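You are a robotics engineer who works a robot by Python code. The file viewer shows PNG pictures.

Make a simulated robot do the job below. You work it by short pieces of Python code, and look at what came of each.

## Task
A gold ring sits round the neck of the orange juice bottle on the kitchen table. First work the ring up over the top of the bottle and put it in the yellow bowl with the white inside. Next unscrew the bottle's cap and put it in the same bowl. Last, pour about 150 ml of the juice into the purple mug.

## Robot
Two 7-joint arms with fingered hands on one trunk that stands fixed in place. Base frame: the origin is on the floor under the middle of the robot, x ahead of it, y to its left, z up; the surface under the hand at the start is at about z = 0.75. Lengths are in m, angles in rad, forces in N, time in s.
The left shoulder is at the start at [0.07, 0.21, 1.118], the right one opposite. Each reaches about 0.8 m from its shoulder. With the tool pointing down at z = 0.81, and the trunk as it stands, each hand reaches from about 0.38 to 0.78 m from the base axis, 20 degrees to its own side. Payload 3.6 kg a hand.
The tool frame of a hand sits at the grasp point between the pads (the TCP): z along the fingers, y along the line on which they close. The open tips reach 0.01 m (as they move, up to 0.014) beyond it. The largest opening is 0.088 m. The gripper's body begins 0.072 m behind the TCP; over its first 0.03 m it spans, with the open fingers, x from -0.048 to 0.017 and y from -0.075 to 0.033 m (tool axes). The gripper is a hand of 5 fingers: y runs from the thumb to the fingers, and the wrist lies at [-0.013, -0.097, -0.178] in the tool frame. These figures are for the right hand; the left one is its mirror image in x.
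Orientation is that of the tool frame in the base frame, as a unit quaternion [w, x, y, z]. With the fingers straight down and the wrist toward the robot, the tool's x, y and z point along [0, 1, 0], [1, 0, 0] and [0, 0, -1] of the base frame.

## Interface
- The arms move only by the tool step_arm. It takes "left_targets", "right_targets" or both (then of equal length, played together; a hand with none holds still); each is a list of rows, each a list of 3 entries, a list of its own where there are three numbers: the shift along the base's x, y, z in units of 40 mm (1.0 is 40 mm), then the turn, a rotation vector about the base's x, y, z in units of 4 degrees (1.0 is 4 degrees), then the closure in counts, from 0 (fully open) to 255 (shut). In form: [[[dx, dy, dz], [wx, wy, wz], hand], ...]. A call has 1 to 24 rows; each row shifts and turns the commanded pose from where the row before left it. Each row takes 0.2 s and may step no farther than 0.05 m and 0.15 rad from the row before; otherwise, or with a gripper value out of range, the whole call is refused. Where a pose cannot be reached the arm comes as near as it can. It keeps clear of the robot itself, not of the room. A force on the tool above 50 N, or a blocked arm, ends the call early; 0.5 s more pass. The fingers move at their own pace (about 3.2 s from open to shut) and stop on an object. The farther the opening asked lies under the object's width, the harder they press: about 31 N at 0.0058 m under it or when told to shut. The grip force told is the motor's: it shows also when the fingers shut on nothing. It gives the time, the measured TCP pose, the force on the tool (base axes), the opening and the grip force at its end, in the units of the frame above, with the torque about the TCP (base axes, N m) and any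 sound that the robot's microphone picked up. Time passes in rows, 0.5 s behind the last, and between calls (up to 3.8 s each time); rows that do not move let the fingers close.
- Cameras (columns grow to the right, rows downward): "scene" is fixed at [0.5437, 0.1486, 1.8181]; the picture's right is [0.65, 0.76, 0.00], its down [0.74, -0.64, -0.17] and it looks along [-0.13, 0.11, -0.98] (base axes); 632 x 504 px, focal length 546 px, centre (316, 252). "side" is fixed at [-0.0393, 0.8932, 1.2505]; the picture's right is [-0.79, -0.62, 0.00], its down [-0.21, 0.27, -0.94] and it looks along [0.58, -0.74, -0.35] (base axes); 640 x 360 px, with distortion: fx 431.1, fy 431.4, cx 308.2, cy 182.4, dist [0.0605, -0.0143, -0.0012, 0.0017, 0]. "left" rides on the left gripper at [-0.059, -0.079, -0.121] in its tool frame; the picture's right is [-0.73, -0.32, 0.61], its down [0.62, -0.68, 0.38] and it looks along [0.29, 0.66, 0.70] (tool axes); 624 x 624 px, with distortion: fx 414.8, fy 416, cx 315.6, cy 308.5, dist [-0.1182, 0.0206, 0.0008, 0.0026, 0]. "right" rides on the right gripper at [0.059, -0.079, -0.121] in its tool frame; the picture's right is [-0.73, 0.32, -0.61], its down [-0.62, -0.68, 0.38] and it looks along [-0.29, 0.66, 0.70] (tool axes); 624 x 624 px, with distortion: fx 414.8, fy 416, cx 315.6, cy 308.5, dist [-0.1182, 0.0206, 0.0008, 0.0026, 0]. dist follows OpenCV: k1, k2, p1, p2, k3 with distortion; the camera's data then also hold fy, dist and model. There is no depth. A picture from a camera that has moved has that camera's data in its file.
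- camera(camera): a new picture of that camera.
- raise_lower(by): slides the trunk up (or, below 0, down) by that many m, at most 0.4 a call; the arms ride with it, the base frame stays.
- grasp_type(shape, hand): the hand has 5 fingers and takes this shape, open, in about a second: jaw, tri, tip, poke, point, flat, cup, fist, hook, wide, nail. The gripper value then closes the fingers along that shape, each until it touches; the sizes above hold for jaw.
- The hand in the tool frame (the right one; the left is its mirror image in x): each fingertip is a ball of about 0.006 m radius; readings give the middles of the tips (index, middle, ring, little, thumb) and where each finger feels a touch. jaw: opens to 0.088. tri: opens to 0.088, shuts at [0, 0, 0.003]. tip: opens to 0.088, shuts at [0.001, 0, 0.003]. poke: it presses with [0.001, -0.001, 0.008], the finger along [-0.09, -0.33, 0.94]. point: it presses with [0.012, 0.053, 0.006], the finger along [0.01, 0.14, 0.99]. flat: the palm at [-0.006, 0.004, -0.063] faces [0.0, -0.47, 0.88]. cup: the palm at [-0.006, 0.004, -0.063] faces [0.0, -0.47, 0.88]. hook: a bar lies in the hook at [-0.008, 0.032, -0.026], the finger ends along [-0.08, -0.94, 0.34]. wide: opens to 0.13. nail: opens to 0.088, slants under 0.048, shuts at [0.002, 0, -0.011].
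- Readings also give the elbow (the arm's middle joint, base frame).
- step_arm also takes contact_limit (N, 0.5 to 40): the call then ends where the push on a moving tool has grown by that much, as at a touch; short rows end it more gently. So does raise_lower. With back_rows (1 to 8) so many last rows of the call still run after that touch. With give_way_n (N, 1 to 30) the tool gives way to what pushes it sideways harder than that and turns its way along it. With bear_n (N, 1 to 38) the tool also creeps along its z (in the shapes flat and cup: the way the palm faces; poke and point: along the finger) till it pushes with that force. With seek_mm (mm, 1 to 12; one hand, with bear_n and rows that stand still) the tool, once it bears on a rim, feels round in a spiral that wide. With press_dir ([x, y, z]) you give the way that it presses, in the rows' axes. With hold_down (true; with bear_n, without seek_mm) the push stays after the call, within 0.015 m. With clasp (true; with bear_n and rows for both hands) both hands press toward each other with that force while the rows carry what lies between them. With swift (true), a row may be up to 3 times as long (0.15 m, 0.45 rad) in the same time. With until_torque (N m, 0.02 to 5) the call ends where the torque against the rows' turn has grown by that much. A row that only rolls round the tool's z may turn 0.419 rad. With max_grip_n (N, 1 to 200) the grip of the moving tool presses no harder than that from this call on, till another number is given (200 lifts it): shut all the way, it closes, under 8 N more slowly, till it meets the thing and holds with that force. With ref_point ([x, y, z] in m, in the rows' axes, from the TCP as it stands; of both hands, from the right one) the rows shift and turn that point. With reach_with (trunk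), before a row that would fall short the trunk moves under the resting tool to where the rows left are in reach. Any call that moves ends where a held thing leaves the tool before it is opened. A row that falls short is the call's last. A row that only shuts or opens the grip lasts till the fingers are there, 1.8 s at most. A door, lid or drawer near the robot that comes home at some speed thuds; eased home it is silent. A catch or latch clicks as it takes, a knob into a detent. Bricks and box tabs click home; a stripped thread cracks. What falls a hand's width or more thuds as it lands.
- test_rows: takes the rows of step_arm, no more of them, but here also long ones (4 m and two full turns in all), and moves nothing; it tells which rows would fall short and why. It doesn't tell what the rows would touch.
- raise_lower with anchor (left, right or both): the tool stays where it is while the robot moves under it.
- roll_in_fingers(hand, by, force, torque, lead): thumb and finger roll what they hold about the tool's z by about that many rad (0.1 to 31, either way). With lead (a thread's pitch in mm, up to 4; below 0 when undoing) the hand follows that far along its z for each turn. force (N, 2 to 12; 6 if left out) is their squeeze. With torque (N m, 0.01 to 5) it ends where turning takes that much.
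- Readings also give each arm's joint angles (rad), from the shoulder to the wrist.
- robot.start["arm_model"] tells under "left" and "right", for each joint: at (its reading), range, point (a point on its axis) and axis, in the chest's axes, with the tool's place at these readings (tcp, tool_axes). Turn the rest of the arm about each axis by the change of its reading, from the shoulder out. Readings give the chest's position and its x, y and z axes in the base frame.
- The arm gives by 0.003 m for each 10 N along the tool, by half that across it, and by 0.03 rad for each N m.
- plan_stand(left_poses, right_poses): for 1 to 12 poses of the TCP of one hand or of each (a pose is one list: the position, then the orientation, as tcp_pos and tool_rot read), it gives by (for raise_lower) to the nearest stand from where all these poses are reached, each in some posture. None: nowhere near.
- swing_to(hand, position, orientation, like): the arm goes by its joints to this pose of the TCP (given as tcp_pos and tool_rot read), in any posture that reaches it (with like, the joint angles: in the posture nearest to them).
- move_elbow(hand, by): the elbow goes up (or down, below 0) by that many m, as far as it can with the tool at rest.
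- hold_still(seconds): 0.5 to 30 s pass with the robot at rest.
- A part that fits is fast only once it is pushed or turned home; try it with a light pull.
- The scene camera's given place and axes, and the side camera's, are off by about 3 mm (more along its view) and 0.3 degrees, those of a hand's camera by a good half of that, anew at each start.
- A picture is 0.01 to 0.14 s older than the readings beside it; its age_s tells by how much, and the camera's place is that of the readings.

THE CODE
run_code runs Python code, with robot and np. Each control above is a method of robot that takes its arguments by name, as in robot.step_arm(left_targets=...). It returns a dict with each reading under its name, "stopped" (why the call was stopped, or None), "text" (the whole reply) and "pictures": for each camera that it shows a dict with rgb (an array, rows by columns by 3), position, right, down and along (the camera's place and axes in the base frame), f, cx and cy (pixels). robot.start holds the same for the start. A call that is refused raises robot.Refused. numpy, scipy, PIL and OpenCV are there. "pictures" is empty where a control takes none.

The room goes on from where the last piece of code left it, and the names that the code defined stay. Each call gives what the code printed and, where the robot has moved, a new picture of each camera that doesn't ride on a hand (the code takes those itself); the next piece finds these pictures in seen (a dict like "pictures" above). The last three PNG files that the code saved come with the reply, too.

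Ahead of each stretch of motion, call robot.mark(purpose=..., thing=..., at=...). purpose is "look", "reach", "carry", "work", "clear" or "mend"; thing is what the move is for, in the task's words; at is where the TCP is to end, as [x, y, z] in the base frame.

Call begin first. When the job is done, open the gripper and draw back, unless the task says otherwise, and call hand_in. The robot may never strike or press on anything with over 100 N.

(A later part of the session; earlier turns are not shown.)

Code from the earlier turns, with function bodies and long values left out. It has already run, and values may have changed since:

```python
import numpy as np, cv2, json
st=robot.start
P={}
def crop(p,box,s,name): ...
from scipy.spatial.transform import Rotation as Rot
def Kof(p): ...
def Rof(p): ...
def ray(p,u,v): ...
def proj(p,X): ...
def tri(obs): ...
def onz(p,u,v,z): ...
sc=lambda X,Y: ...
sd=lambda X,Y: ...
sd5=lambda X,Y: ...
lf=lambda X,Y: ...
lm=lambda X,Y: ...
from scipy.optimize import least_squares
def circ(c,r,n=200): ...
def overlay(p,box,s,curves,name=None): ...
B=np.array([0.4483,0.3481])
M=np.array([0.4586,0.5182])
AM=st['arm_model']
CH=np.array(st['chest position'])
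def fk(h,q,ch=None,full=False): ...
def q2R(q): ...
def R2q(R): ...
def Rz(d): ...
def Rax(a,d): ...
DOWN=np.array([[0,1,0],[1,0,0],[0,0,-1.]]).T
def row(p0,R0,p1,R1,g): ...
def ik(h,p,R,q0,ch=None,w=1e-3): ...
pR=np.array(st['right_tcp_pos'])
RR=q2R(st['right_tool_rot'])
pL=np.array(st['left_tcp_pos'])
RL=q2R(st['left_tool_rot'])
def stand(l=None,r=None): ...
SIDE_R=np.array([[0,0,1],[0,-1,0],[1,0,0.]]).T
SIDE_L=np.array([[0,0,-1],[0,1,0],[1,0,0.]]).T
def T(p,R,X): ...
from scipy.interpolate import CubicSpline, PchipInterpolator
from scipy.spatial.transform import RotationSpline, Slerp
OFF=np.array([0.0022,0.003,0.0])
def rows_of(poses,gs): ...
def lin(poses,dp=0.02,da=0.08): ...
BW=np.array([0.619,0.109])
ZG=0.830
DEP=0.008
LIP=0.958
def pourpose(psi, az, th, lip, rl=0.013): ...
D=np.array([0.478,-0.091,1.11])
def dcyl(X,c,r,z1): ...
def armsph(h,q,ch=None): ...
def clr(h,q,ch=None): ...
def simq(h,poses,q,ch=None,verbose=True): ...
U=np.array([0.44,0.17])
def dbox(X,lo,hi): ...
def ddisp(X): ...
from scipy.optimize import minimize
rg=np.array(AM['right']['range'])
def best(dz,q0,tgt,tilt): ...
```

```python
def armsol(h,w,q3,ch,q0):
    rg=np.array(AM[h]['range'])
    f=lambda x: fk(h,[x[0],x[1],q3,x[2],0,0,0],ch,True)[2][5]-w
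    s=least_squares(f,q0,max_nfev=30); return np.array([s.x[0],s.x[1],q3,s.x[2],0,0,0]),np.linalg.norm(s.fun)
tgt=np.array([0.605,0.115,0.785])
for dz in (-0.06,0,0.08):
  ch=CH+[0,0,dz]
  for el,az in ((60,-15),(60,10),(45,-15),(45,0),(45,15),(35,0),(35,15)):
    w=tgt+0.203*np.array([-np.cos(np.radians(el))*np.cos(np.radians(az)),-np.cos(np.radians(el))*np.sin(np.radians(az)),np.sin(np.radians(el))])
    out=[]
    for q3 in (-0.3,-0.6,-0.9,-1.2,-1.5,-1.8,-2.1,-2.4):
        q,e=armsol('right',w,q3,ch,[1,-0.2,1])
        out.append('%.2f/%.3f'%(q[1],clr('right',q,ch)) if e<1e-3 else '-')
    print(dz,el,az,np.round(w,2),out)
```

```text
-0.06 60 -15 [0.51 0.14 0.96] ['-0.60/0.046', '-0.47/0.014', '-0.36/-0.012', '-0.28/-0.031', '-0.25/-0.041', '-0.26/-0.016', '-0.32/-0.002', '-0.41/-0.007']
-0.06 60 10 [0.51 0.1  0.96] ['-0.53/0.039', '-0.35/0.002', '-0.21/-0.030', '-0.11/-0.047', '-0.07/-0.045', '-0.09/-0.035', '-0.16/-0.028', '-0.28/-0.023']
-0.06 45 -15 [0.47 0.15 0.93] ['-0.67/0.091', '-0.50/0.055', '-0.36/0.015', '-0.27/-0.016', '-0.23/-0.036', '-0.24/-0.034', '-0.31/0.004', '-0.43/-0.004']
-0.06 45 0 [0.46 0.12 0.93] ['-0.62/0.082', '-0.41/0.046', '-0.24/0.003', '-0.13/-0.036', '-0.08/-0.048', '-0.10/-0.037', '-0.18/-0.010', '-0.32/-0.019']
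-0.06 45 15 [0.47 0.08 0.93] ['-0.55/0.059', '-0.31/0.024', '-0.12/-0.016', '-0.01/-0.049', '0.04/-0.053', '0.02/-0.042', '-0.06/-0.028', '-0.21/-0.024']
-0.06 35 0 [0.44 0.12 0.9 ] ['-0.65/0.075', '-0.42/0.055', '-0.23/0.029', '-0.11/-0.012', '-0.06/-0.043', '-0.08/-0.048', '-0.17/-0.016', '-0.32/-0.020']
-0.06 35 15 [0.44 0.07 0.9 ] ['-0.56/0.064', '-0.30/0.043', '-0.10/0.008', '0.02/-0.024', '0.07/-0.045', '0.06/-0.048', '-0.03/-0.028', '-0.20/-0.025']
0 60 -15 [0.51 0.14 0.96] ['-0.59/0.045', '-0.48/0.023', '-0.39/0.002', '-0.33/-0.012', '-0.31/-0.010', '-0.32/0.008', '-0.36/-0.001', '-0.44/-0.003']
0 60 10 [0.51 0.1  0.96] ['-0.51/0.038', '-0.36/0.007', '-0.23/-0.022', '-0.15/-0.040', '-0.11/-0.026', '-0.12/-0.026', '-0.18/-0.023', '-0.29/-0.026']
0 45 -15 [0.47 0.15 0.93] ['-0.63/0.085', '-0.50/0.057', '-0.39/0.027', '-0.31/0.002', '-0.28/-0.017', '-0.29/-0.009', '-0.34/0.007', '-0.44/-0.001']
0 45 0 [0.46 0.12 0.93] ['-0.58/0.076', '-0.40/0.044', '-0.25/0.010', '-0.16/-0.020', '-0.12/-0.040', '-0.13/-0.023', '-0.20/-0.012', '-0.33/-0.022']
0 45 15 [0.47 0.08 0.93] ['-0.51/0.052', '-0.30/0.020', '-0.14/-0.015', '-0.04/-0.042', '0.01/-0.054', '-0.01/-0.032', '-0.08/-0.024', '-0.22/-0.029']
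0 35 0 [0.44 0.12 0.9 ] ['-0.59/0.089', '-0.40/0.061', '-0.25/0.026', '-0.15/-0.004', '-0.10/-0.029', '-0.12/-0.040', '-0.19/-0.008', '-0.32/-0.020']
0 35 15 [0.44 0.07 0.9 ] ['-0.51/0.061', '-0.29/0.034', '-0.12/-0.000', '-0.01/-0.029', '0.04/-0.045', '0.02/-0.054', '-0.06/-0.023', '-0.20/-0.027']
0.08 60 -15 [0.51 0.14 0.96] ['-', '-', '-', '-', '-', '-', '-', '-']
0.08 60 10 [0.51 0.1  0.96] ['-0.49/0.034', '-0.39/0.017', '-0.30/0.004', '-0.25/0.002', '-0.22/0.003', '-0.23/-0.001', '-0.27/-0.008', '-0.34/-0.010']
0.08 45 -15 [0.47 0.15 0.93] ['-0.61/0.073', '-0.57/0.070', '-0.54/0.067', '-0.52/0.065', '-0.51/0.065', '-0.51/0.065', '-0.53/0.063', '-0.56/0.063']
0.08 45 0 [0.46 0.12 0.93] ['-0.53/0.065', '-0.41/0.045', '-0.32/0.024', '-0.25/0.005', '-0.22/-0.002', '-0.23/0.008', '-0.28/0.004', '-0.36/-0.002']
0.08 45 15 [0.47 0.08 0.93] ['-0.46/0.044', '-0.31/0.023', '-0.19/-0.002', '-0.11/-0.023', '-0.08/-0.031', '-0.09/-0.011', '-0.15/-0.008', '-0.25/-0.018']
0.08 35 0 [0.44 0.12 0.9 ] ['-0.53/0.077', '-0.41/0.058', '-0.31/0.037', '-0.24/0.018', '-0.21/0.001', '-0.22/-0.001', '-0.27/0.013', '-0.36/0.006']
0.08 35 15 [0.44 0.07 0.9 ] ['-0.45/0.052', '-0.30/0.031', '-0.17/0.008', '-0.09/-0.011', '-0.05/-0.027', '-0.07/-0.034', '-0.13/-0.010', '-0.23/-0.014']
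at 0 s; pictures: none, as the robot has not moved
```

```python
def wristsol(h,q4,R,ch):
    out=[]
    for g in ([1.5,0.7,0],[-1.5,0.7,0],[1.5,-0.7,2],[-1.5,-0.7,-2],[0,0.7,3],[0,-0.7,3]):
        s=least_squares(lambda x:Rot.from_matrix(fk(h,np.r_[q4[:4],x],ch)[1]@R.T).as_rotvec(),g,max_nfev=25)
        x=(s.x+np.pi)%(2*np.pi)-np.pi
        if np.linalg.norm(s.fun)<1e-3:
            y=(np.array([x[0]+np.pi,-x[1],x[2]+np.pi])+np.pi)%(2*np.pi)-np.pi
            return [x,y]
    return []
def allsol(h,p,R,ch,q3s=np.arange(-2.4,2.5,0.3),marg=0.0):
    X,R0,pts,_=fk(h,AM[h]['at'],CH,True); wt=R0.T@(pts[5]-X); rg=np.array(AM[h]['range']); out=[]
    for q3 in q3s:
        q,e=armsol(h,p+R@wt,q3,ch,[0.5,0.3,1.3])
        if e>1e-3 or (q[:4]<rg[:4,0]+marg).any() or (q[:4]>rg[:4,1]-marg).any(): continue
        for x in wristsol(h,q,R,ch):
            qq=np.r_[q[:4],x]
            if (qq>rg[:,0]+marg).all() and (qq<rg[:,1]-marg).all(): out.append(qq)
    return out
for dz in (0,-0.1,-0.2):
  ch=CH+[0,0,dz]
  for yaw in (90,105,120):
    R=Rz(yaw)@SIDE_R; p=np.r_[B,0.84]+0.006*R[:,2]
    for q in allsol('right',p,R,ch,np.arange(-2.4,-0.5,0.2)):
        pts=fk('right',q,ch,True)[2]
        print(dz,yaw,np.round(q,2),np.round(pts[3],2),np.round(pts[5],2),'%.3f'%clr('right',q,ch))
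```

```text
.99] [0.4  0.16 0.83] -0.004
0 105 [ 1.06 -0.34 -2.    0.82  1.63  0.51  1.33] [ 0.31 -0.08  0.97] [0.4  0.16 0.83] -0.002
0 105 [ 1.06 -0.34 -2.    0.82 -1.51 -0.51 -1.81] [ 0.31 -0.08  0.97] [0.4  0.16 0.83] -0.002
0 105 [ 0.96 -0.31 -1.8   0.82  1.39  0.41  1.34] [ 0.3  -0.09  0.95] [0.4  0.16 0.83] 0.008
0 105 [ 0.96 -0.31 -1.8   0.82 -1.75 -0.41 -1.8 ] [ 0.3  -0.09  0.95] [0.4  0.16 0.83] 0.008
0 105 [ 0.86 -0.3  -1.6   0.82  1.07  0.31  1.44] [ 0.29 -0.09  0.93] [0.4  0.16 0.83] 0.015
0 105 [ 0.86 -0.3  -1.6   0.82 -2.07 -0.31 -1.7 ] [ 0.29 -0.09  0.93] [0.4  0.16 0.83] 0.015
0 105 [ 0.76 -0.3  -1.4   0.82  0.6   0.23  1.69] [ 0.27 -0.09  0.92] [0.4  0.16 0.83] 0.015
0 105 [ 0.76 -0.3  -1.4   0.82 -2.55 -0.23 -1.45] [ 0.27 -0.09  0.92] [0.4  0.16 0.83] 0.015
0 105 [ 0.66 -0.33 -1.2   0.82 -0.07  0.21  2.15] [ 0.25 -0.08  0.9 ] [0.4  0.16 0.83] 0.015
0 105 [ 0.57 -0.37 -1.    0.82  2.43 -0.25 -0.57] [ 0.23 -0.07  0.89] [0.4  0.16 0.83] 0.015
0 105 [ 0.57 -0.37 -1.    0.82 -0.72  0.25  2.57] [ 0.23 -0.07  0.89] [0.4  0.16 0.83] 0.015
-0.1 90 [ 1.52 -0.4  -2.2   1.28  2.72  0.9   0.8 ] [ 0.34 -0.07  0.99] [0.35 0.18 0.83] -0.031
-0.1 90 [ 1.52 -0.4  -2.2   1.28 -0.42 -0.9  -2.35] [ 0.34 -0.07  0.99] [0.35 0.18 0.83] -0.031
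-0.1 90 [ 1.35 -0.31 -2.    1.28  2.62  0.82  0.57] [ 0.35 -0.09  0.94] [0.35 0.18 0.83] -0.038
-0.1 90 [ 1.35 -0.31 -2.    1.28 -0.52 -0.82 -2.57] [ 0.35 -0.09  0.94] [0.35 0.18 0.83] -0.038
-0.1 90 [ 1.18 -0.25 -1.8   1.28  2.55  0.72  0.34] [ 0.34 -0.11  0.9 ] [0.35 0.18 0.83] -0.028
-0.1 90 [ 1.18 -0.25 -1.8   1.28 -0.6  -0.72 -2.8 ] [ 0.34 -0.11  0.9 ] [0.35 0.18 0.83] -0.028
-0.1 90 [ 1.   -0.23 -1.6   1.28  2.5   0.61  0.1 ] [ 0.32 -0.11  0.86] [0.35 0.18 0.83] 0.008
-0.1 90 [ 0.83 -0.24 -1.4   1.28  2.5   0.5  -0.17] [ 0.29 -0.11  0.82] [0.35 0.18 0.83] 0.012
-0.1 90 [ 0.83 -0.24 -1.4   1.28 -0.64 -0.5   2.97] [ 0.29 -0.11  0.82] [0.35 0.18 0.83] 0.012
-0.1 90 [ 0.65 -0.29 -1.2   1.28  2.58  0.4  -0.53] [ 0.25 -0.1   0.8 ] [0.35 0.18 0.83] 0.012
-0.1 90 [ 0.65 -0.29 -1.2   1.28 -0.56 -0.4   2.62] [ 0.25 -0.1   0.8 ] [0.35 0.18 0.83] 0.012
-0.1 90 [ 0.48 -0.37 -1.    1.28  2.8   0.31 -1.03] [ 0.21 -0.08  0.78] [0.35 0.18 0.83] 0.014
-0.1 90 [ 0.48 -0.37 -1.    1.28 -0.34 -0.31  2.11] [ 0.21 -0.08  0.78] [0.35 0.18 0.83] 0.014
-0.1 105 [ 1.51 -0.34 -2.2   1.19  2.27  0.65  1.15] [ 0.35 -0.09  0.98] [0.4  0.16 0.83] -0.042
-0.1 105 [ 1.51 -0.34 -2.2   1.19 -0.87 -0.65 -1.99] [ 0.35 -0.09  0.98] [0.4  0.16 0.83] -0.042
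-0.1 105 [ 1.37 -0.26 -2.    1.19  2.19  0.52  0.97] [ 0.35 -0.11  0.95] [0.4  0.16 0.83] -0.044
-0.1 105 [ 1.37 -0.26 -2.    1.19 -0.95 -0.52 -2.18] [ 0.35 -0.11  0.95] [0.4  0.16 0.83] -0.044
-0.1 105 [ 1.22 -0.21 -1.8   1.19  2.15  0.39  0.76] [ 0.34 -0.12  0.91] [0.4  0.16 0.83] -0.033
-0.1 105 [ 1.22 -0.21 -1.8   1.19 -0.99 -0.39 -2.38] [ 0.34 -0.12  0.91] [0.4  0.16 0.83] -0.033
-0.1 105 [ 1.07 -0.19 -1.6   1.19  2.19  0.26  0.48] [ 0.33 -0.12  0.87] [0.4  0.16 0.83] -0.009
-0.1 105 [ 1.07 -0.19 -1.6   1.19 -0.95 -0.26 -2.66] [ 0.33 -0.12  0.87] [0.4  0.16 0.83] -0.009
-0.1 105 [ 0.92 -0.2  -1.4   1.19  2.53  0.14 -0.1 ] [ 0.31 -0.12  0.84] [0.4  0.16 0.83] 0.015
-0.1 105 [ 0.77 -0.24 -1.2   1.19 -2.7   0.12 -1.38] [ 0.28 -0.11  0.82] [0.4  0.16 0.83] 0.007
-0.1 105 [ 0.77 -0.24 -1.2   1.19  0.44 -0.12  1.76] [ 0.28 -0.11  0.82] [0.4  0.16 0.83] 0.007
-0.1 105 [ 0.62 -0.31 -1.    1.19  0.92 -0.23  1.03] [ 0.25 -0.09  0.8 ] [0.4  0.16 0.83] 0.012
-0.1 105 [ 0.62 -0.31 -1.    1.19 -2.22  0.23 -2.11] [ 0.25 -0.09  0.8 ] [0.4  0.16 0.83] 0.012
-0.1 120 [ 1.46 -0.35 -2.2   0.96  1.5   0.57  1.87] [ 0.35 -0.08  0.97] [0.45 0.15 0.83] -0.040
-0.1 120 [ 1.46 -0.35 -2.2   0.96 -1.64 -0.57 -1.27] [ 0.35 -0.08  0.97] [0.45 0.15 0.83] -0.040
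-0.1 120 [ 1.35 -0.29 -2.    0.96  1.22  0.45  1.92] [ 0.35 -0.1   0.94] [0.45 0.15 0.83] -0.040
-0.1 120 [ 1.35 -0.29 -2.    0.96 -1.92 -0.45 -1.22] [ 0.35 -0.1   0.94] [0.45 0.15 0.83] -0.040
-0.1 120 [ 1.24 -0.25 -1.8   0.96  0.84  0.34  2.08] [ 0.34 -0.11  0.92] [0.45 0.15 0.83] -0.035
-0.1 120 [ 1.24 -0.25 -1.8   0.96 -2.3  -0.34 -1.06] [ 0.34 -0.11  0.92] [0.45 0.15 0.83] -0.035
-0.1 120 [ 1.12 -0.24 -1.6   0.96  0.3   0.28  2.42] [ 0.33 -0.11  0.89] [0.45 0.15 0.83] -0.023
-0.1 120 [ 1.12 -0.24 -1.6   0.96 -2.84 -0.28 -0.72] [ 0.33 -0.11  0.89] [0.45 0.15 0.83] -0.023
-0.1 120 [ 1.01 -0.24 -1.4   0.96  2.79 -0.28 -0.28] [ 0.32 -0.11  0.87] [0.45 0.15 0.83] 0.001
-0.1 120 [ 1.01 -0.24 -1.4   0.96 -0.35  0.28  2.86] [ 0.32 -0.11  0.87] [0.45 0.15 0.83] 0.001
-0.1 120 [ 0.89 -0.28 -1.2   0.96  2.26 -0.35  0.04] [ 0.3  -0.1   0.85] [0.45 0.15 0.83] 0.015
-0.1 120 [ 0.78 -0.33 -1.    0.96  1.89 -0.46  0.19] [ 0.28 -0.09  0.83] [0.45 0.15 0.83] 0.015
-0.1 120 [ 0.78 -0.33 -1.    0.96 -1.25  0.46 -2.95] [ 0.28 -0.09  0.83] [0.45 0.15 0.83] 0.015
-0.2 90 [ 1.72 -0.31 -2.    1.45 -0.21 -0.86 -2.53] [ 0.35 -0.09  0.95] [0.35 0.18 0.83] -0.046
-0.2 90 [ 1.5  -0.24 -1.8   1.45 -0.26 -0.8  -2.83] [ 0.36 -0.11  0.89] [0.35 0.18 0.83] -0.046
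-0.2 90 [ 1.08 -0.23 -1.4   1.45 -0.27 -0.68  2.82] [ 0.33 -0.11  0.78] [0.35 0.18 0.83] -0.033
-0.2 90 [ 0.86 -0.29 -1.2   1.45 -0.23 -0.63  2.46] [ 0.3  -0.1   0.74] [0.35 0.18 0.83] -0.045
-0.2 90 [ 0.65 -0.39 -1.    1.45 -0.15 -0.58  2.04] [ 0.25 -0.07  0.71] [0.35 0.18 0.83] -0.022
-0.2 105 [ 1.86 -0.34 -2.2   1.36  2.52  0.66  1.21] [ 0.34 -0.09  0.98] [0.4  0.16 0.83] -0.037
-0.2 105 [ 1.86 -0.34 -2.2   1.36 -0.62 -0.66 -1.93] [ 0.34 -0.09  0.98] [0.4  0.16 0.83] -0.037
-0.2 105 [ 1.69 -0.24 -2.    1.36  2.52  0.54  0.92] [ 0.36 -0.11  0.94] [0.4  0.16 0.83] -0.052
-0.2 105 [ 1.69 -0.24 -2.    1.36 -0.62 -0.54 -2.22] [ 0.36 -0.11  0.94] [0.4  0.16 0.83] -0.052
-0.2 105 [ 1.51 -0.18 -1.8   1.36  2.6   0.43  0.57] [ 0.37 -0.13  0.89] [0.4  0.16 0.83] -0.038
-0.2 105 [ 1.51 -0.18 -1.8   1.36 -0.54 -0.43 -2.57] [ 0.37 -0.13  0.89] [0.4  0.16 0.83] -0.038
-0.2 105 [ 1.33 -0.16 -1.6   1.36  2.8   0.35  0.12] [ 0.36 -0.13  0.85] [0.4  0.16 0.83] 0.002
-0.2 105 [ 1.15 -0.17 -1.4   1.36 -0.02 -0.31  2.68] [ 0.34 -0.13  0.8 ] [0.4  0.16 0.83] -0.017
-0.2 105 [ 0.97 -0.22 -1.2   1.36 -2.82  0.34 -1.06] [ 0.32 -0.12  0.76] [0.4  0.16 0.83] -0.057
-0.2 105 [ 0.97 -0.22 -1.2   1.36  0.32 -0.34  2.08] [ 0.32 -0.12  0.76] [0.4  0.16 0.83] -0.057
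-0.2 105 [ 0.79 -0.31 -1.    1.36 -2.6   0.43 -1.55] [ 0.28 -0.09  0.73] [0.4  0.16 0.83] -0.041
-0.2 105 [ 0.79 -0.31 -1.    1.36  0.54 -0.43  1.59] [ 0.28 -0.09  0.73] [0.4  0.16 0.83] -0.041
-0.2 120 [ 1.78 -0.32 -2.2   1.16  1.76  0.55  1.86] [ 0.35 -0.09  0.96] [0.45 0.15 0.83] -0.044
-0.2 120 [ 1.78 -0.32 -2.2   1.16 -1.38 -0.55 -1.28] [ 0.35 -0.09  0.96] [0.45 0.15 0.83] -0.044
-0.2 120 [ 1.65 -0.25 -2.    1.16  1.55  0.39  1.83] [ 0.36 -0.11  0.93] [0.45 0.15 0.83] -0.053
-0.2 120 [ 1.65 -0.25 -2.    1.16 -1.59 -0.39 -1.31] [ 0.36 -0.11  0.93] [0.45 0.15 0.83] -0.053
-0.2 120 [ 1.5  -0.2  -1.8   1.16  1.24  0.24  1.91] [ 0.36 -0.12  0.89] [0.45 0.15 0.83] -0.041
-0.2 120 [ 1.5  -0.2  -1.8   1.16 -1.9  -0.24 -1.23] [ 0.36 -0.12  0.89] [0.45 0.15 0.83] -0.041
-0.2 120 [ 1.36 -0.18 -1.6   1.16  0.46  0.12  2.48] [ 0.36 -0.13  0.85] [0.45 0.15 0.83] -0.008
-0.2 120 [ 1.36 -0.18 -1.6   1.16 -2.68 -0.12 -0.66] [ 0.36 -0.13  0.85] [0.45 0.15 0.83] -0.008
-0.2 120 [ 1.21 -0.19 -1.4   1.16  2.26 -0.16  0.47] [ 0.35 -0.12  0.82] [0.45 0.15 0.83] 0.002
-0.2 120 [ 1.21 -0.19 -1.4   1.16 -0.88  0.16 -2.68] [ 0.35 -0.12  0.82] [0.45 0.15 0.83] 0.002
-0.2 120 [ 1.07 -0.23 -1.2   1.16  1.76 -0.3   0.76] [ 0.33 -0.11  0.79] [0.45 0.15 0.83] -0.030
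-0.2 120 [ 1.07 -0.23 -1.2   1.16 -1.39  0.3  -2.39] [ 0.33 -0.11  0.79] [0.45 0.15 0.83] -0.030
-0.2 120 [ 0.93 -0.3  -1.    1.16  1.5  -0.45  0.78] [ 0.31 -0.1   0.76] [0.45 0.15 0.83] -0.055
-0.2 120 [ 0.93 -0.3  -1.    1.16 -1.64  0.45 -2.36] [ 0.31 -0.1   0.76] [0.45 0.15 0.83] -0.055
-0.2 120 [ 0.8  -0.39 -0.8   1.16  1.31 -0.61  0.73] [ 0.28 -0.07  0.74] [0.45 0.15 0.83] -0.040
-0.2 120 [ 0.8  -0.39 -0.8   1.16 -1.83  0.61 -2.41] [ 0.28 -0.07  0.74] [0.45 0.15 0.83] -0.040
at 0 s; pictures: none, as the robot has not moved
```

```python
def handsph(h,p,R,half=0.05):
    S=[(-0.013,-0.064,-0.134,0.04),(-0.013,-0.04,-0.105,0.033),(0.059,-0.079,-0.121,0.022),(0.04,-0.085,-0.135,0.02)]
    for x in (0.003,-0.014,-0.031):
        S+=[(x,-0.015,-0.088,0.018),(x,0.012,-0.074,0.016)]
    for x,zt in ((0.005,0.002),(-0.009,0.003),(-0.023,0),(-0.036,-0.014)):
        S+=[(x,half,zt,0.007),(x,half,zt-0.014,0.008),(x,half*0.85+0.006,zt-0.03,0.009),(x,half*0.45+0.012,-0.052,0.01)]
    S+=[(0,-half,0.001,0.007),(0,-half*0.9-0.002,-0.016,0.009),(0,-half*0.6-0.01,-0.04,0.011),(0,-half*0.3-0.02,-0.065,0.015)]
    S=np.array(S)
    if h=='left': S[:,0]*=-1
    S[:,:3]=S[:,:3]@R.T+p; return S
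def allsph(h,q,ch=None,half=0.05):
    X,R=fk(h,q,ch); return np.vstack([armsph(h,q,ch),handsph(h,X,R,half)])
def dbottle(X,c): return np.minimum.reduce([dcyl(X,c,0.04,0.895),dcyl(X,c,0.028,0.92),dcyl(X,c,0.016,0.962)])
for U in ([0.43,0.13],[0.42,0.15],[0.41,0.12]):
    U=np.array(U); print(U)
    print(' L top',[(y,stand(l=[(np.r_[U,0.955],Rz(y)@DOWN)])[4:]) for y in (-120,-100,-80,-60,-40,-20,0)])
    print(' L side',[(y,stand(l=[(np.r_[U,0.83],Rz(y)@SIDE_L)])[4:]) for y in (-90,-75,-60,-45)])
    print(' R side',[(y,stand(r=[(np.r_[U,0.83],Rz(y)@SIDE_R)])[4:]) for y in (90,75,60,45)])
    for yb in (-30,-50):
        o=[]
        for q in allsol('left',np.r_[BW,0.775],Rz(yb)@DOWN,CH,[-0.6,-0.9,-1.2,-1.5]):
            if q[5]<0:
                S=allsph('left',q); o.append((round(q[2],1),round(q[4],2),round((dbottle(S[:,:3],U)-S[:,3]).min(),3)))
        print(' bowl',yb,np.array(o).tolist())
for uv in [(122,150),(50,205),(10,60)]: print(onz(P['scene'],*uv,1.1),onz(P['scene'],*uv,1.2))
```

```text
[0.43 0.13]
 L top [(-120, '0.0'), (-100, '0.0'), (-80, '0.0'), (-60, '0.0'), (-40, '0.0'), (-20, '0.0'), (0, '0.0')]
 L side [(-90, '0.0'), (-75, '0.0'), (-60, '0.0'), (-45, '0.0')]
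 R side [(90, '0.0'), (75, '0.0'), (60, '-0.1'), (45, '0.0')]
 bowl -30 [[-0.6, 0.63, 0.013], [-0.9, 0.8, 0.026], [-1.2, 0.93, 0.035], [-1.5, 1.04, 0.035]]
 bowl -50 [[-0.6, 0.92, 0.031], [-0.9, 1.12, 0.031], [-1.2, 1.31, 0.031], [-1.5, 1.49, 0.031]]
[0.42 0.15]
 L top [(-120, '0.0'), (-100, '0.0'), (-80, '0.0'), (-60, '0.0'), (-40, '0.0'), (-20, '0.0'), (0, '0.0')]
 L side [(-90, '0.0'), (-75, '0.0'), (-60, '0.0'), (-45, '0.0')]
 R side [(90, '0.0'), (75, '0.0'), (60, '-0.1'), (45, '0.0')]
 bowl -30 [[-0.6, 0.63, -0.002], [-0.9, 0.8, 0.016], [-1.2, 0.93, 0.028], [-1.5, 1.04, 0.032]]
 bowl -50 [[-0.6, 0.92, 0.02], [-0.9, 1.12, 0.037], [-1.2, 1.31, 0.043], [-1.5, 1.49, 0.043]]
[0.41 0.12]
 L top [(-120, '0.0'), (-100, '0.0'), (-80, '0.0'), (-60, '0.0'), (-40, '0.0'), (-20, '0.0'), (0, '0.0')]
 L side [(-90, '0.0'), (-75, '0.0'), (-60, '0.0'), (-45, '0.0')]
 R side [(90, '0.0'), (75, '0.0'), (60, '-0.1'), (45, '0.0')]
 bowl -30 [[-0.6, 0.63, 0.027], [-0.9, 0.8, 0.044], [-1.2, 0.93, 0.051], [-1.5, 1.04, 0.051]]
 bowl -50 [[-0.6, 0.92, 0.048], [-0.9, 1.12, 0.052], [-1.2, 1.31, 0.052], [-1.5, 1.49, 0.052]]
[0.1651 0.1221 1.1   ] [0.2178 0.1258 1.2   ]
[0.1636 0.0008 1.1   ] [0.2166 0.0214 1.2   ]
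[-0.0461  0.0833  1.1   ] [0.0361 0.0924 1.2   ]
at 0 s; pictures: scene, side
```

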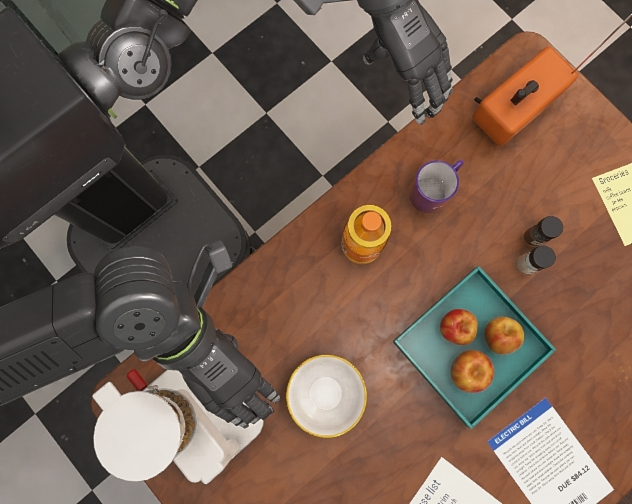

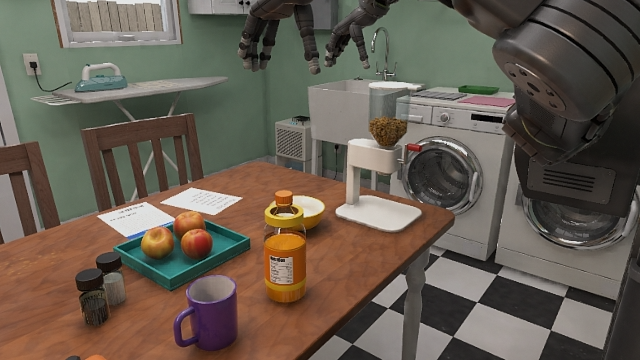

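```python
def wr2tcp(h,w,R):
    wt=np.array([-0.013 if h=='right' else 0.013,-0.097,-0.178]); return np.array(w)-R@wt
def TR(**kw):
    r=robot.test_rows(**kw); return ' | '.join(l for l in r['text'].split('\n') if 'fingertips' not in l)
for yaw,c in ((90,B),(105,B),(90,[0.42,0.25]),(80,[0.41,0.12]),(90,[0.41,0.12])):
    R=Rz(yaw)@SIDE_R; p=np.r_[c,0.84]+0.006*R[:,2]
    sl=Slerp([0,1],Rot.from_matrix([RR,R]))
    Ra=sl(0.5).as_matrix(); Rb=sl(0.9).as_matrix()
    seq=[(pR,RR),(wr2tcp('right',[0.29,0.0,1.22],Ra),Ra),(wr2tcp('right',[0.26,-0.02,1.02],Rb),Rb),(wr2tcp('right',[0.26,-0.06,0.87],R),R),(p,R)]
    print(yaw,c); simq('right',seq,np.array(st['right_joint angles']))
    print(TR(right_targets=rows_of(seq,0)))
```

```text
90 [0.4483 0.3481]
[0.387 0.135 1.103] q [ 2.11  0.34 -1.66  2.21 -2.09  1.02 -0.67] elbow [ 0.33 -0.29  1.27] wrist [0.29 0.   1.22] err 0.0000 clr 0.112
[0.357 0.158 1.005] q [-0.22 -0.4  -0.62  2.34 -2.86  1.1  -2.3 ] elbow [ 0.03 -0.07  0.84] wrist [ 0.26 -0.02  1.02] err 0.0121 clr 0.049
[0.357 0.118 0.883] q [-0.29 -0.   -0.53  2.11 -2.24  0.53 -2.56] elbow [ 0.01 -0.19  0.82] wrist [ 0.26 -0.06  0.87] err 0.0000 clr 0.055
[0.448 0.354 0.84 ] q [ 0.42 -0.4  -0.98  0.95 -2.03 -0.12 -2.53] elbow [ 0.2  -0.07  0.88] wrist [0.35 0.18 0.83] err 0.0000 clr 0.015
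right hand would fall short: row 2, 3, 4 (row 2: joint 5 at its end (1 is at the shoulder); short by 0.04 m and 0.244 rad; the last pose is in reach with the trunk moved by -0.05 m; with reach_with the robot looks for a place from which the rows are in reach)
105 [0.4483 0.3481]
[0.362 0.146 1.098] q [ 2.07  0.35 -1.63  2.21 -2.02  0.93 -0.78] elbow [ 0.33 -0.29  1.26] wrist [0.29 0.   1.22] err 0.0000 clr 0.110
[0.312 0.176 1.003] q [ 0.46  0.23 -1.06  2.35 -2.86  0.88 -1.33] elbow [ 0.22 -0.26  0.85] wrist [ 0.26 -0.02  1.02] err 0.0000 clr 0.047
[0.308 0.137 0.883] q [ 0.22  0.48 -1.11  2.11 -2.85  0.18 -1.45] elbow [ 0.15 -0.33  0.84] wrist [ 0.26 -0.06  0.87] err 0.0000 clr 0.055
[0.447 0.354 0.84 ] q [ 0.73 -0.31 -1.34  0.82 -2.74 -0.22 -1.32] elbow [ 0.26 -0.09  0.91] wrist [0.4  0.16 0.83] err 0.0000 clr 0.015
every row is in reach
90 [0.42, 0.25]
[0.387 0.135 1.103] q [ 2.11  0.34 -1.66  2.21 -2.09  1.02 -0.67] elbow [ 0.33 -0.29  1.27] wrist [0.29 0.   1.22] err 0.0000 clr 0.112
[0.357 0.158 1.005] q [-0.22 -0.4  -0.62  2.34 -2.86  1.1  -2.3 ] elbow [ 0.03 -0.07  0.84] wrist [ 0.26 -0.02  1.02] err 0.0121 clr 0.049
[0.357 0.118 0.883] q [-0.29 -0.   -0.53  2.11 -2.24  0.53 -2.56] elbow [ 0.01 -0.19  0.82] wrist [ 0.26 -0.06  0.87] err 0.0000 clr 0.055
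[0.42  0.256 0.84 ] q [ 0.04 -0.25 -0.7   1.48 -2.16  0.24 -2.7 ] elbow [ 0.1  -0.12  0.83] wrist [0.32 0.08 0.83] err 0.0000 clr 0.015
right hand would fall short: row 2, 3, 4 (row 2: joint 5 at its end (1 is at the shoulder); short by 0.04 m and 0.244 rad; another posture of the arm reaches the last pose; with reach_with the robot looks for a place from which the rows are in reach)
80 [0.41, 0.12]
[0.403 0.126 1.107] q [ 2.13  0.34 -1.68  2.21 -2.13  1.08 -0.61] elbow [ 0.32 -0.29  1.27] wrist [0.29 0.   1.22] err 0.0000 clr 0.112
[0.384 0.14  1.006] q [ 2.47 -0.4  -2.33  2.36 -2.86  1.41  1.19] elbow [ 0.26 -0.07  1.32] wrist [0.23 0.01 1.04] err 0.0330 clr 0.047
[0.386 0.098 0.883] q [ 2.14 -0.4  -2.48  2.26 -2.86  1.41  1.17] elbow [ 0.32 -0.07  1.25] wrist [0.24 0.   0.97] err 0.0940 clr 0.074
[0.411 0.126 0.84 ] q [ 1.92 -0.4  -2.51  2.05 -2.86  1.41  1.06] elbow [ 0.34 -0.07  1.19] wrist [0.26 0.03 0.93] err 0.0986 clr 0.037
right hand would fall short: row 2, 3, 4 (row 2: joint 5 at its end (1 is at the shoulder); short by 0.042 m and 0.262 rad; another posture of the arm reaches the last pose; with reach_with the robot looks for a place from which the rows are in reach)
90 [0.41, 0.12]
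[0.387 0.135 1.103] q [ 2.11  0.34 -1.66  2.21 -2.09  1.02 -0.67] elbow [ 0.33 -0.29  1.27] wrist [0.29 0.   1.22] err 0.0000 clr 0.112
[0.357 0.158 1.005] q [-0.22 -0.4  -0.62  2.34 -2.86  1.1  -2.3 ] elbow [ 0.03 -0.07  0.84] wrist [ 0.26 -0.02  1.02] err 0.0121 clr 0.049
[0.357 0.118 0.883] q [-0.29 -0.   -0.53  2.11 -2.24  0.53 -2.56] elbow [ 0.01 -0.19  0.82] wrist [ 0.26 -0.06  0.87] err 0.0000 clr 0.055
[0.41  0.126 0.84 ] q [-0.09  0.05 -0.56  1.83 -1.98  0.39 -2.71] elbow [ 0.07 -0.21  0.81] wrist [ 0.31 -0.05  0.83] err 0.0000 clr 0.015
right hand would fall short: row 2, 3, 4 (row 2: joint 5 at its end (1 is at the shoulder); short by 0.04 m and 0.244 rad; another posture of the arm reaches the last pose; with reach_with the robot looks for a place from which the rows are in reach)
at 0 s; pictures: scene, side
```

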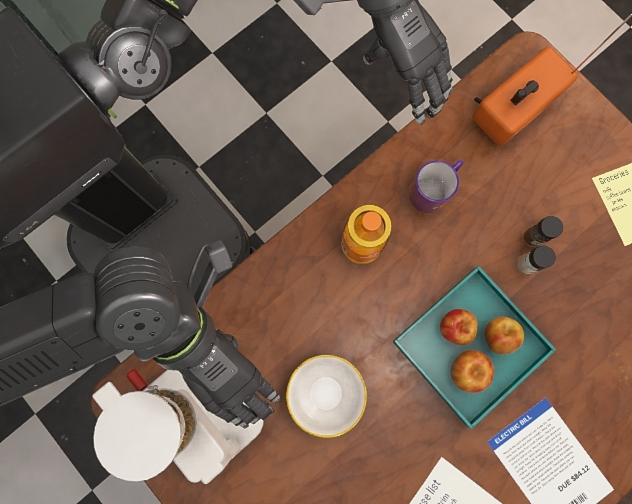

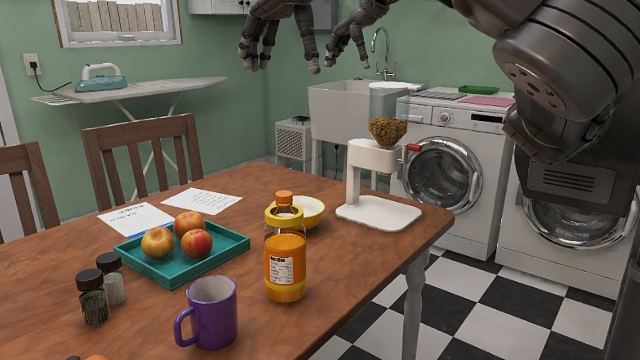

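```python
S={'r':st}
def show(r,hs=('left','right')):
    S['r']=r
    print('t',r.get('time'),'stopped:',r['stopped'])
    for l in r['text'].split('\n'):
        if l.startswith('left_') and 'left' not in hs: continue
        if l.startswith('right_') and 'right' not in hs: continue
        if l.startswith(('time','chest axes','trunk travel')): continue
        print('  ',l)
    return r
def cur(h): return np.array(S['r'][h+'_tcp_pos']),q2R(S['r'][h+'_tool_rot'])
def curq(h): return np.array(S['r'][h+'_joint angles'])
def cam(c): return robot.camera(camera=c)['pictures'][c]
Rr=Rz(-20)@DOWN
p=np.r_[B,0.98]+OFF
q,e=ik('left',p,Rr,[0.23,1.35,0.04,2.11,1.42,-1.27,0.2]); print(q,e)
q0=curq('left')
print([round(float((dbottle(allsph('left',q0+(q-q0)*k)[:,:3],B)-allsph('left',q0+(q-q0)*k)[:,3]).min()),3) for k in np.linspace(0,1,8)])
robot.mark(purpose='reach',thing='gold ring',at=(np.r_[B,0.92]+OFF).tolist())
r=show(robot.swing_to(hand='left',position=p.tolist(),orientation=R2q(Rr),like=q.tolist()))
P1={c:cam(c) for c in ('scene','side','left')}
pl,Rl=cur('left')
cv=[T(pl-OFF,Rl,x) for x in r['left_fingertips']]+[circ([*B,0.9613],0.0155),circ([*B,0.9255],0.036)]
overlay(P1['side'],(230,130,350,250),7,cv,'a.png')
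overlay(P1['left'],(0,0,624,624),2,cv,'b.png')
```

```text
[ 0.2206  1.3611  0.0469  2.0948  1.4079 -1.2712  0.1829] 3.678249777390126e-07
[0.235, 0.199, 0.165, 0.131, 0.099, 0.069, 0.045, 0.03]
t 2.3 stopped: None
   left_tcp_pos: [0.4508, 0.3513, 0.9806]
   left_tool_rot: [-0.001, 0.82, 0.572, -0.002]
   left_wrist_force: [0.3, -0.3, -0.3]
   left_torque: [0.02, 0.01, 0.01]
   left_opening: 0.0877
   left_gripper_force: 0.1
   left_shape: jaw
   left_fingertips: [[-0.0042, 0.048, 0.0021], [0.0096, 0.0501, 0.0029], [0.0235, 0.0499, 0.0002], [0.0366, 0.048, -0.0161], [0.0001, -0.0499, 0.0014]]
   left_joint angles: [0.206, 1.368, 0.063, 2.101, 1.415, -1.271, 0.185]
   left_elbow: [0.1079, 0.5114, 1.0678]
   right_tcp_pos: [0.5069, 0.072, 1.166]
   right_tool_rot: [0.0, 0.707, 0.707, -0.001]
   right_wrist_force: [0.2, 0.4, -0.1]
   right_torque: [-0.01, -0.01, -0.01]
   right_opening: 0.088
   right_gripper_force: 0.1
   right_shape: jaw
   right_fingertips: [[0.0053, 0.0491, 0.0013], [-0.0086, 0.0497, 0.0029], [-0.0229, 0.0496, 0.001], [-0.0365, 0.0474, -0.0156], [0.0004, -0.0503, 0.001]]
   right_joint angles: [2.302, 0.11, -1.751, 1.454, -1.464, 1.412, -1.815]
   right_elbow: [0.3045, -0.2134, 1.3191]
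   chest position: [0.0026, 0.0025, 1.1181]
at 2 s; pictures: scene, side, a.png, b.png
```

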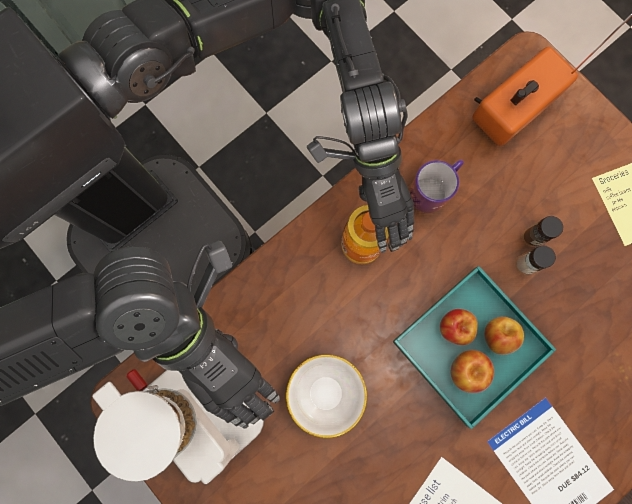

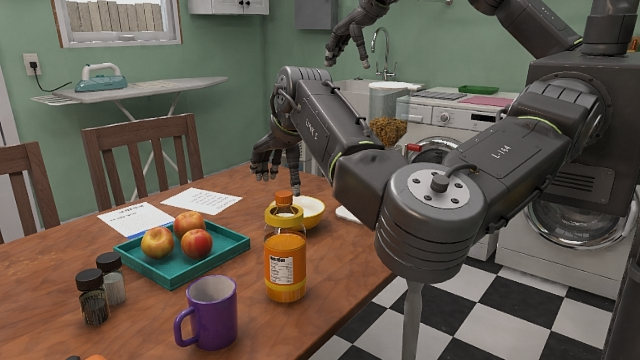

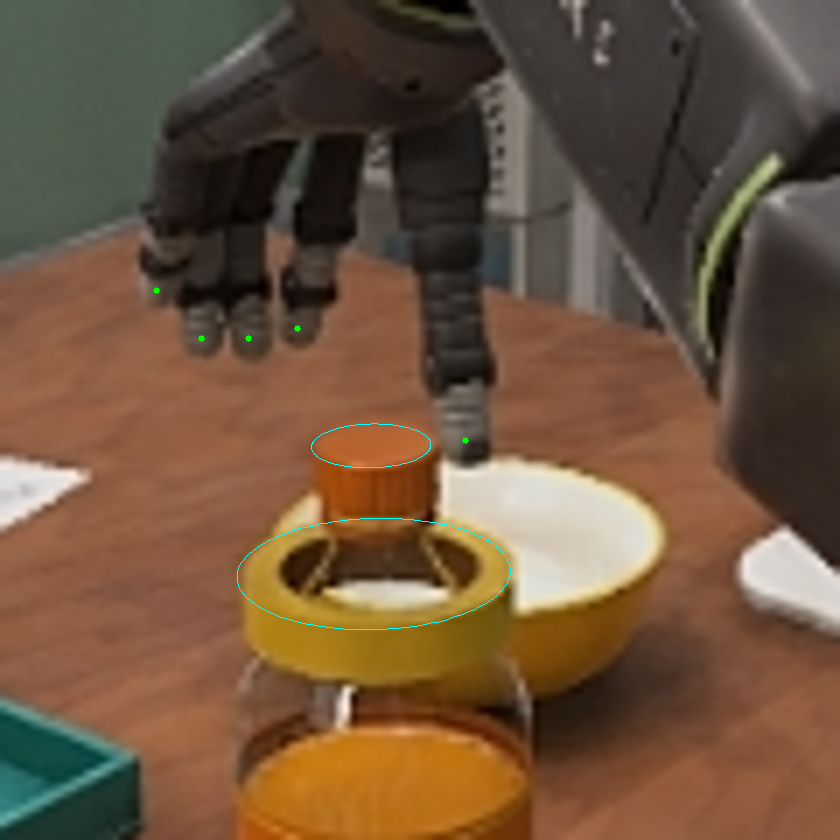

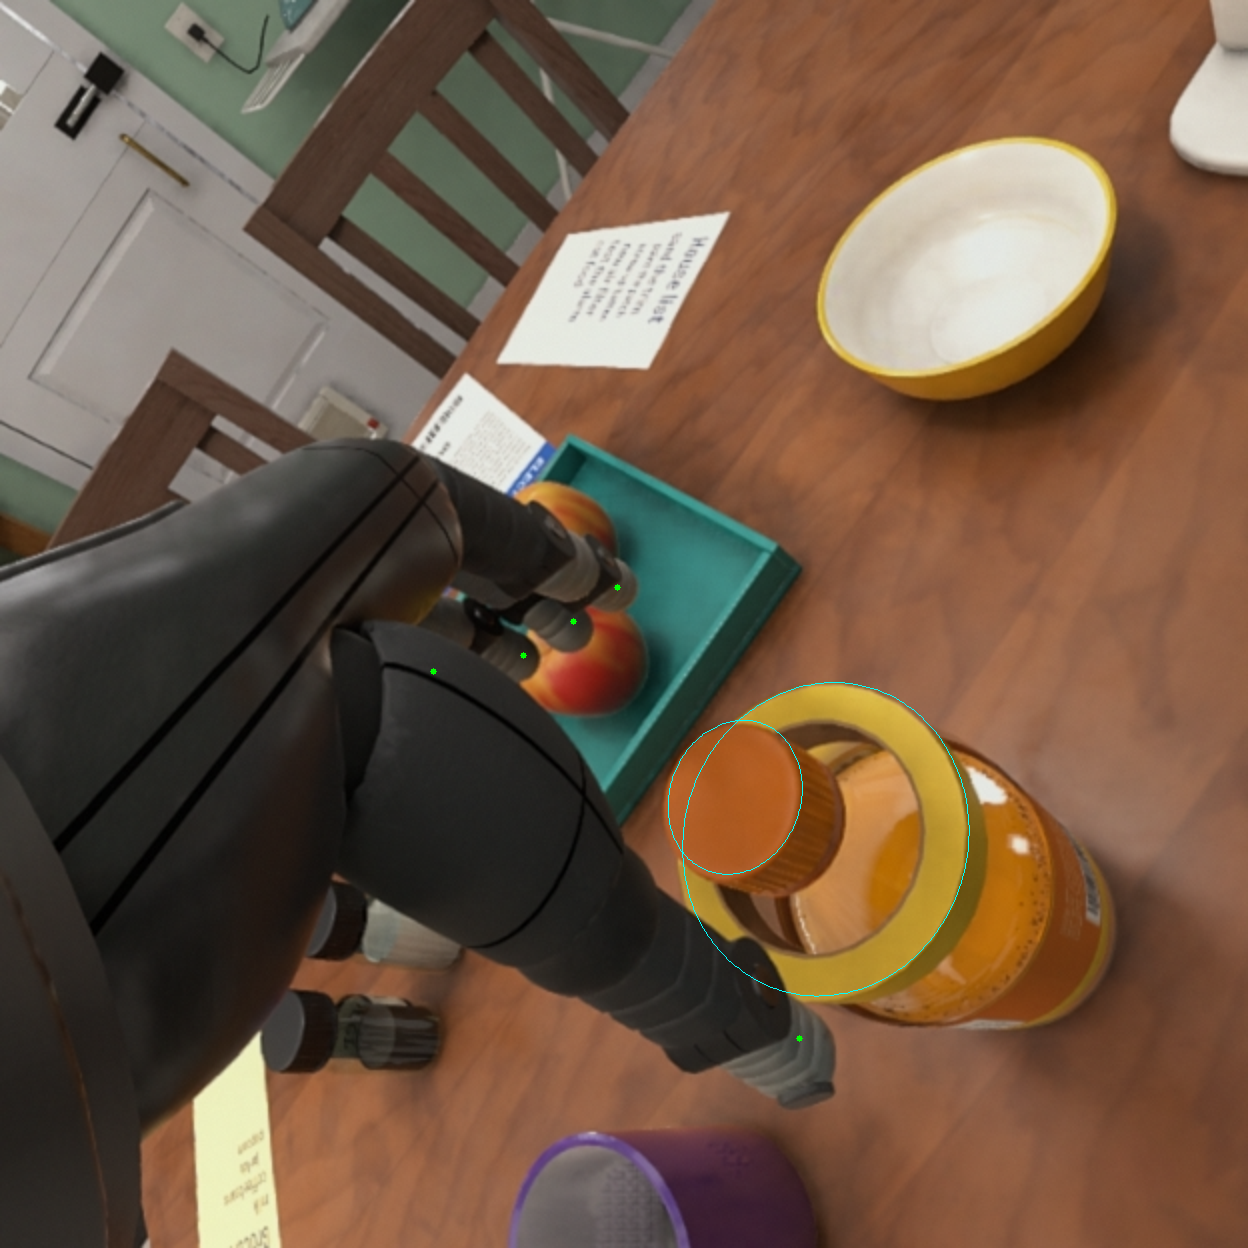

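```python
B=np.array([0.4479,0.3481])
def smooth(poses,n,ease=(True,True),La=0.25,blend=0.25):
    # corner-rounded path through the way poses, eased; returns n+1 poses
    ps=np.array([p for p,_ in poses],float); Rs=Rot.from_matrix([R for _,R in poses])
    d=[max(np.hypot(np.linalg.norm(ps[i+1]-ps[i]),La*(Rs[i+1]*Rs[i].inv()).magnitude()),1e-5) for i in range(len(ps)-1)]
    s=np.r_[0,np.cumsum(d)]; s/=s[-1]
    fp=PchipInterpolator(s,ps)
    qs=Rs.as_quat()
    for i in range(1,len(qs)):
        if qs[i]@qs[i-1]<0: qs[i]*=-1
    fq=PchipInterpolator(s,qs)
    t=(np.arange(n)+0.5)/n; v=np.ones(n)
    if ease[0]: v*=np.sin(np.minimum(t/blend,1)*np.pi/2)
    if ease[1]: v*=np.sin(np.minimum((1-t)/blend,1)*np.pi/2)
    u=np.r_[0,np.cumsum(v)]; u/=u[-1]
    return [(fp(x),Rot.from_quat(fq(x)).as_matrix()) for x in u]
def rowmax(rows): return round(max(np.linalg.norm(r[0]) for r in rows)*0.04,4),round(float(np.radians(max(np.linalg.norm(r[1]) for r in rows)*4)),3)
def dmug(X): return dcyl(X,M,0.041,0.845)
def simclr(h,poses,q,half=0.05,every=3,bot=True):
    for i,(p,R) in enumerate(poses[1:]):
        q,e=ik(h,p,R,q); s=allsph(h,q,None,half); a=armsph(h,q); pts=fk(h,q,None,True)[2]
        if i%every==every-1 or i==len(poses)-2:
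            print(i,np.round(p,3),np.round(q,2),'el',np.round(pts[3],2),'err %.3f bottle arm %.3f all %.3f mug %.3f disp/table %.3f'%(e,(dbottle(a[:,:3],B)-a[:,3]).min(),(dbottle(s[:,:3],B)-s[:,3]).min(),(dmug(s[:,:3])-s[:,3]).min(),(ddisp(s[:,:3])-s[:,3]).min()))
    return q
pg=np.r_[B,0.9200]+OFF-0.001*Rr[:,0]
Rb=Rz(-15)@DOWN
down=smooth([cur('left'),(pg,Rr)],6)
lift=smooth([(pg,Rr),(pg+[0,0,0.055],Rr),(pg+[0.012,-0.016,0.068],Rr),(np.r_[0.51,0.255,0.975],Rr),(np.r_[BW+[-0.008,0.01],0.86]+OFF,Rb),(np.r_[BW,0.815]+OFF,Rb)],18)
print(rowmax(rows_of(lift,0)))
print(TR(left_targets=rows_of(down,0)+rows_of(lift,0)))
q=simclr('left',down,curq('left')); q=simclr('left',lift,q,0.042,2)
cv=[circ([*BW,0.807],0.072),circ([*BW,0.757],0.03),circ([*BW,0.78],0.061),circ([*BW,0.765],0.05)]
overlay(P1['left'],(390,50,590,220),5,cv,'a.png');
```

```text
(np.float64(0.0315), 0.018)
every row is in reach
2 [0.45  0.351 0.95 ] [ 0.1   1.32  0.09  2.1   1.35 -1.22  0.17] el [0.11 0.51 1.05] err 0.000 bottle arm 0.125 all 0.021 mug 0.151 disp/table 0.188
5 [0.45 0.35 0.92] [ 0.01  1.28  0.1   2.11  1.28 -1.18  0.16] el [0.1  0.51 1.03] err 0.000 bottle arm 0.098 all 0.012 mug 0.134 disp/table 0.158
1 [0.45  0.35  0.943] [ 0.07  1.31  0.1   2.11  1.33 -1.21  0.17] el [0.1  0.51 1.05] err 0.000 bottle arm 0.119 all 0.014 mug 0.148 disp/table 0.181
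3 [0.455 0.343 0.984] [ 0.35  1.31 -0.04  2.09  1.37 -1.34  0.2 ] el [0.12 0.51 1.05] err 0.000 bottle arm 0.153 all 0.021 mug 0.180 disp/table 0.222
5 [0.486 0.295 0.984] [ 0.74  1.16 -0.42  2.07  1.25 -1.41  0.32] el [0.18 0.49 1.04] err 0.000 bottle arm 0.142 all 0.024 mug 0.211 disp/table 0.222
7 [0.516 0.247 0.972] [ 0.94  1.03 -0.67  2.01  1.14 -1.41  0.42] el [0.22 0.46 1.03] err 0.000 bottle arm 0.120 all 0.069 mug 0.209 disp/table 0.210
9 [0.549 0.202 0.95 ] [ 1.    0.86 -0.79  1.91  1.   -1.41  0.49] el [0.26 0.43 1.02] err 0.000 bottle arm 0.087 all 0.087 mug 0.181 disp/table 0.188
11 [0.582 0.161 0.917] [ 1.01  0.7  -0.87  1.77  0.86 -1.38  0.53] el [0.29 0.39 1.  ] err 0.000 bottle arm 0.057 all 0.057 mug 0.165 disp/table 0.142
13 [0.607 0.13  0.876] [ 0.99  0.57 -0.94  1.63  0.75 -1.3   0.56] el [0.31 0.36 0.98] err 0.000 bottle arm 0.042 all 0.042 mug 0.163 disp/table 0.112
15 [0.619 0.115 0.835] [ 0.96  0.51 -0.98  1.52  0.69 -1.21  0.56] el [0.31 0.34 0.97] err 0.000 bottle arm 0.039 all 0.039 mug 0.165 disp/table 0.073
17 [0.621 0.112 0.815] [ 0.93  0.49 -0.99  1.48  0.67 -1.17  0.55] el [0.31 0.33 0.96] err 0.000 bottle arm 0.041 all 0.041 mug 0.165 disp/table 0.053
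at 2 s; pictures: scene, side, a.png
```

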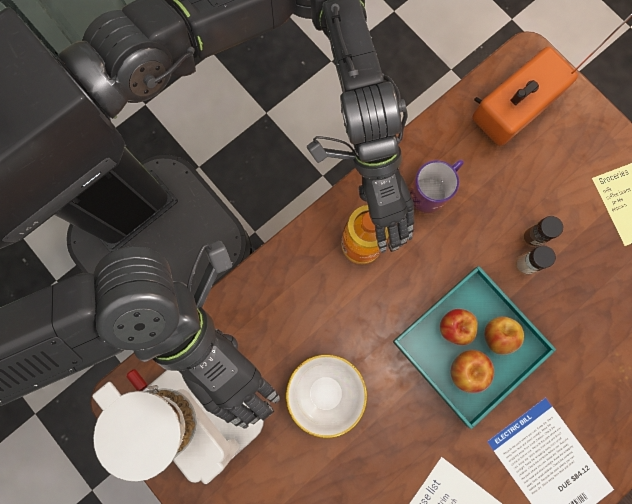

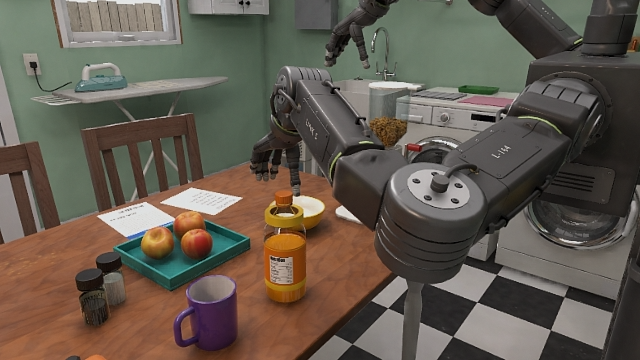

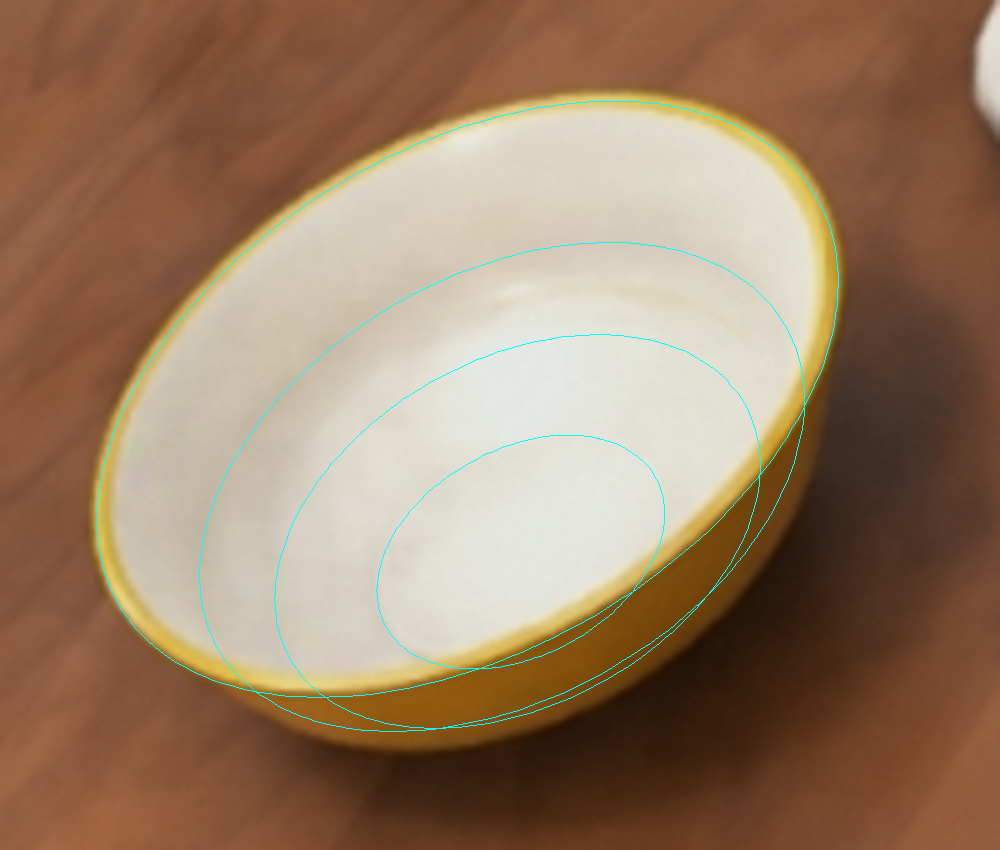

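```python
Z3=[0,0,0]
robot.mark(purpose='reach',thing='gold ring',at=pg.tolist())
rows=rows_of(down,0)+[[Z3,Z3,66],[Z3,Z3,66]]
r=show(robot.step_arm(left_targets=rows,max_grip_n=12),('left',))
P2={c:cam(c) for c in ('side','left')}
crop(P2['side'],(230,150,350,270),7,'a.png'); crop(P2['left'],(150,150,624,624),2,'b.png')
```

```text
t 5.3 stopped: None
   left_tcp_pos: [0.4492, 0.35, 0.9208]
   left_tool_rot: [0.002, 0.818, 0.576, 0.002]
   left_wrist_force: [-1.1, -0.5, 0.1]
   left_mean force: [-1.6, 0.0, 0.39]
   left_torque: [-0.01, -0.02, 0.01]
   left_opening: 0.0682
   left_gripper_force: 12.3
   left_shape: jaw
   left_fingertips: [[-0.0049, 0.0399, 0.0039], [0.0086, 0.0385, 0.0029], [0.0229, 0.0348, 0.0003], [0.0354, 0.0344, -0.0107], [0.0003, -0.0369, 0.0026]]
   left_touch: [[-0.0038, 0.0364, 0.0043], [0.0076, 0.0356, 0.0028], [0.0219, 0.0299, 0.0006], -, [0.0015, -0.0337, 0.0037]]
   left_joint angles: [-0.04, 1.325, 0.133, 2.124, 1.288, -1.133, 0.185]
   left_elbow: [0.0956, 0.5079, 1.0478]
   left joints allow a turn about the tool's z of: [1.047, -0.698]
   chest position: [0.0024, 0.0025, 1.1175]
at 5 s; pictures: scene, side, a.png, b.png
```

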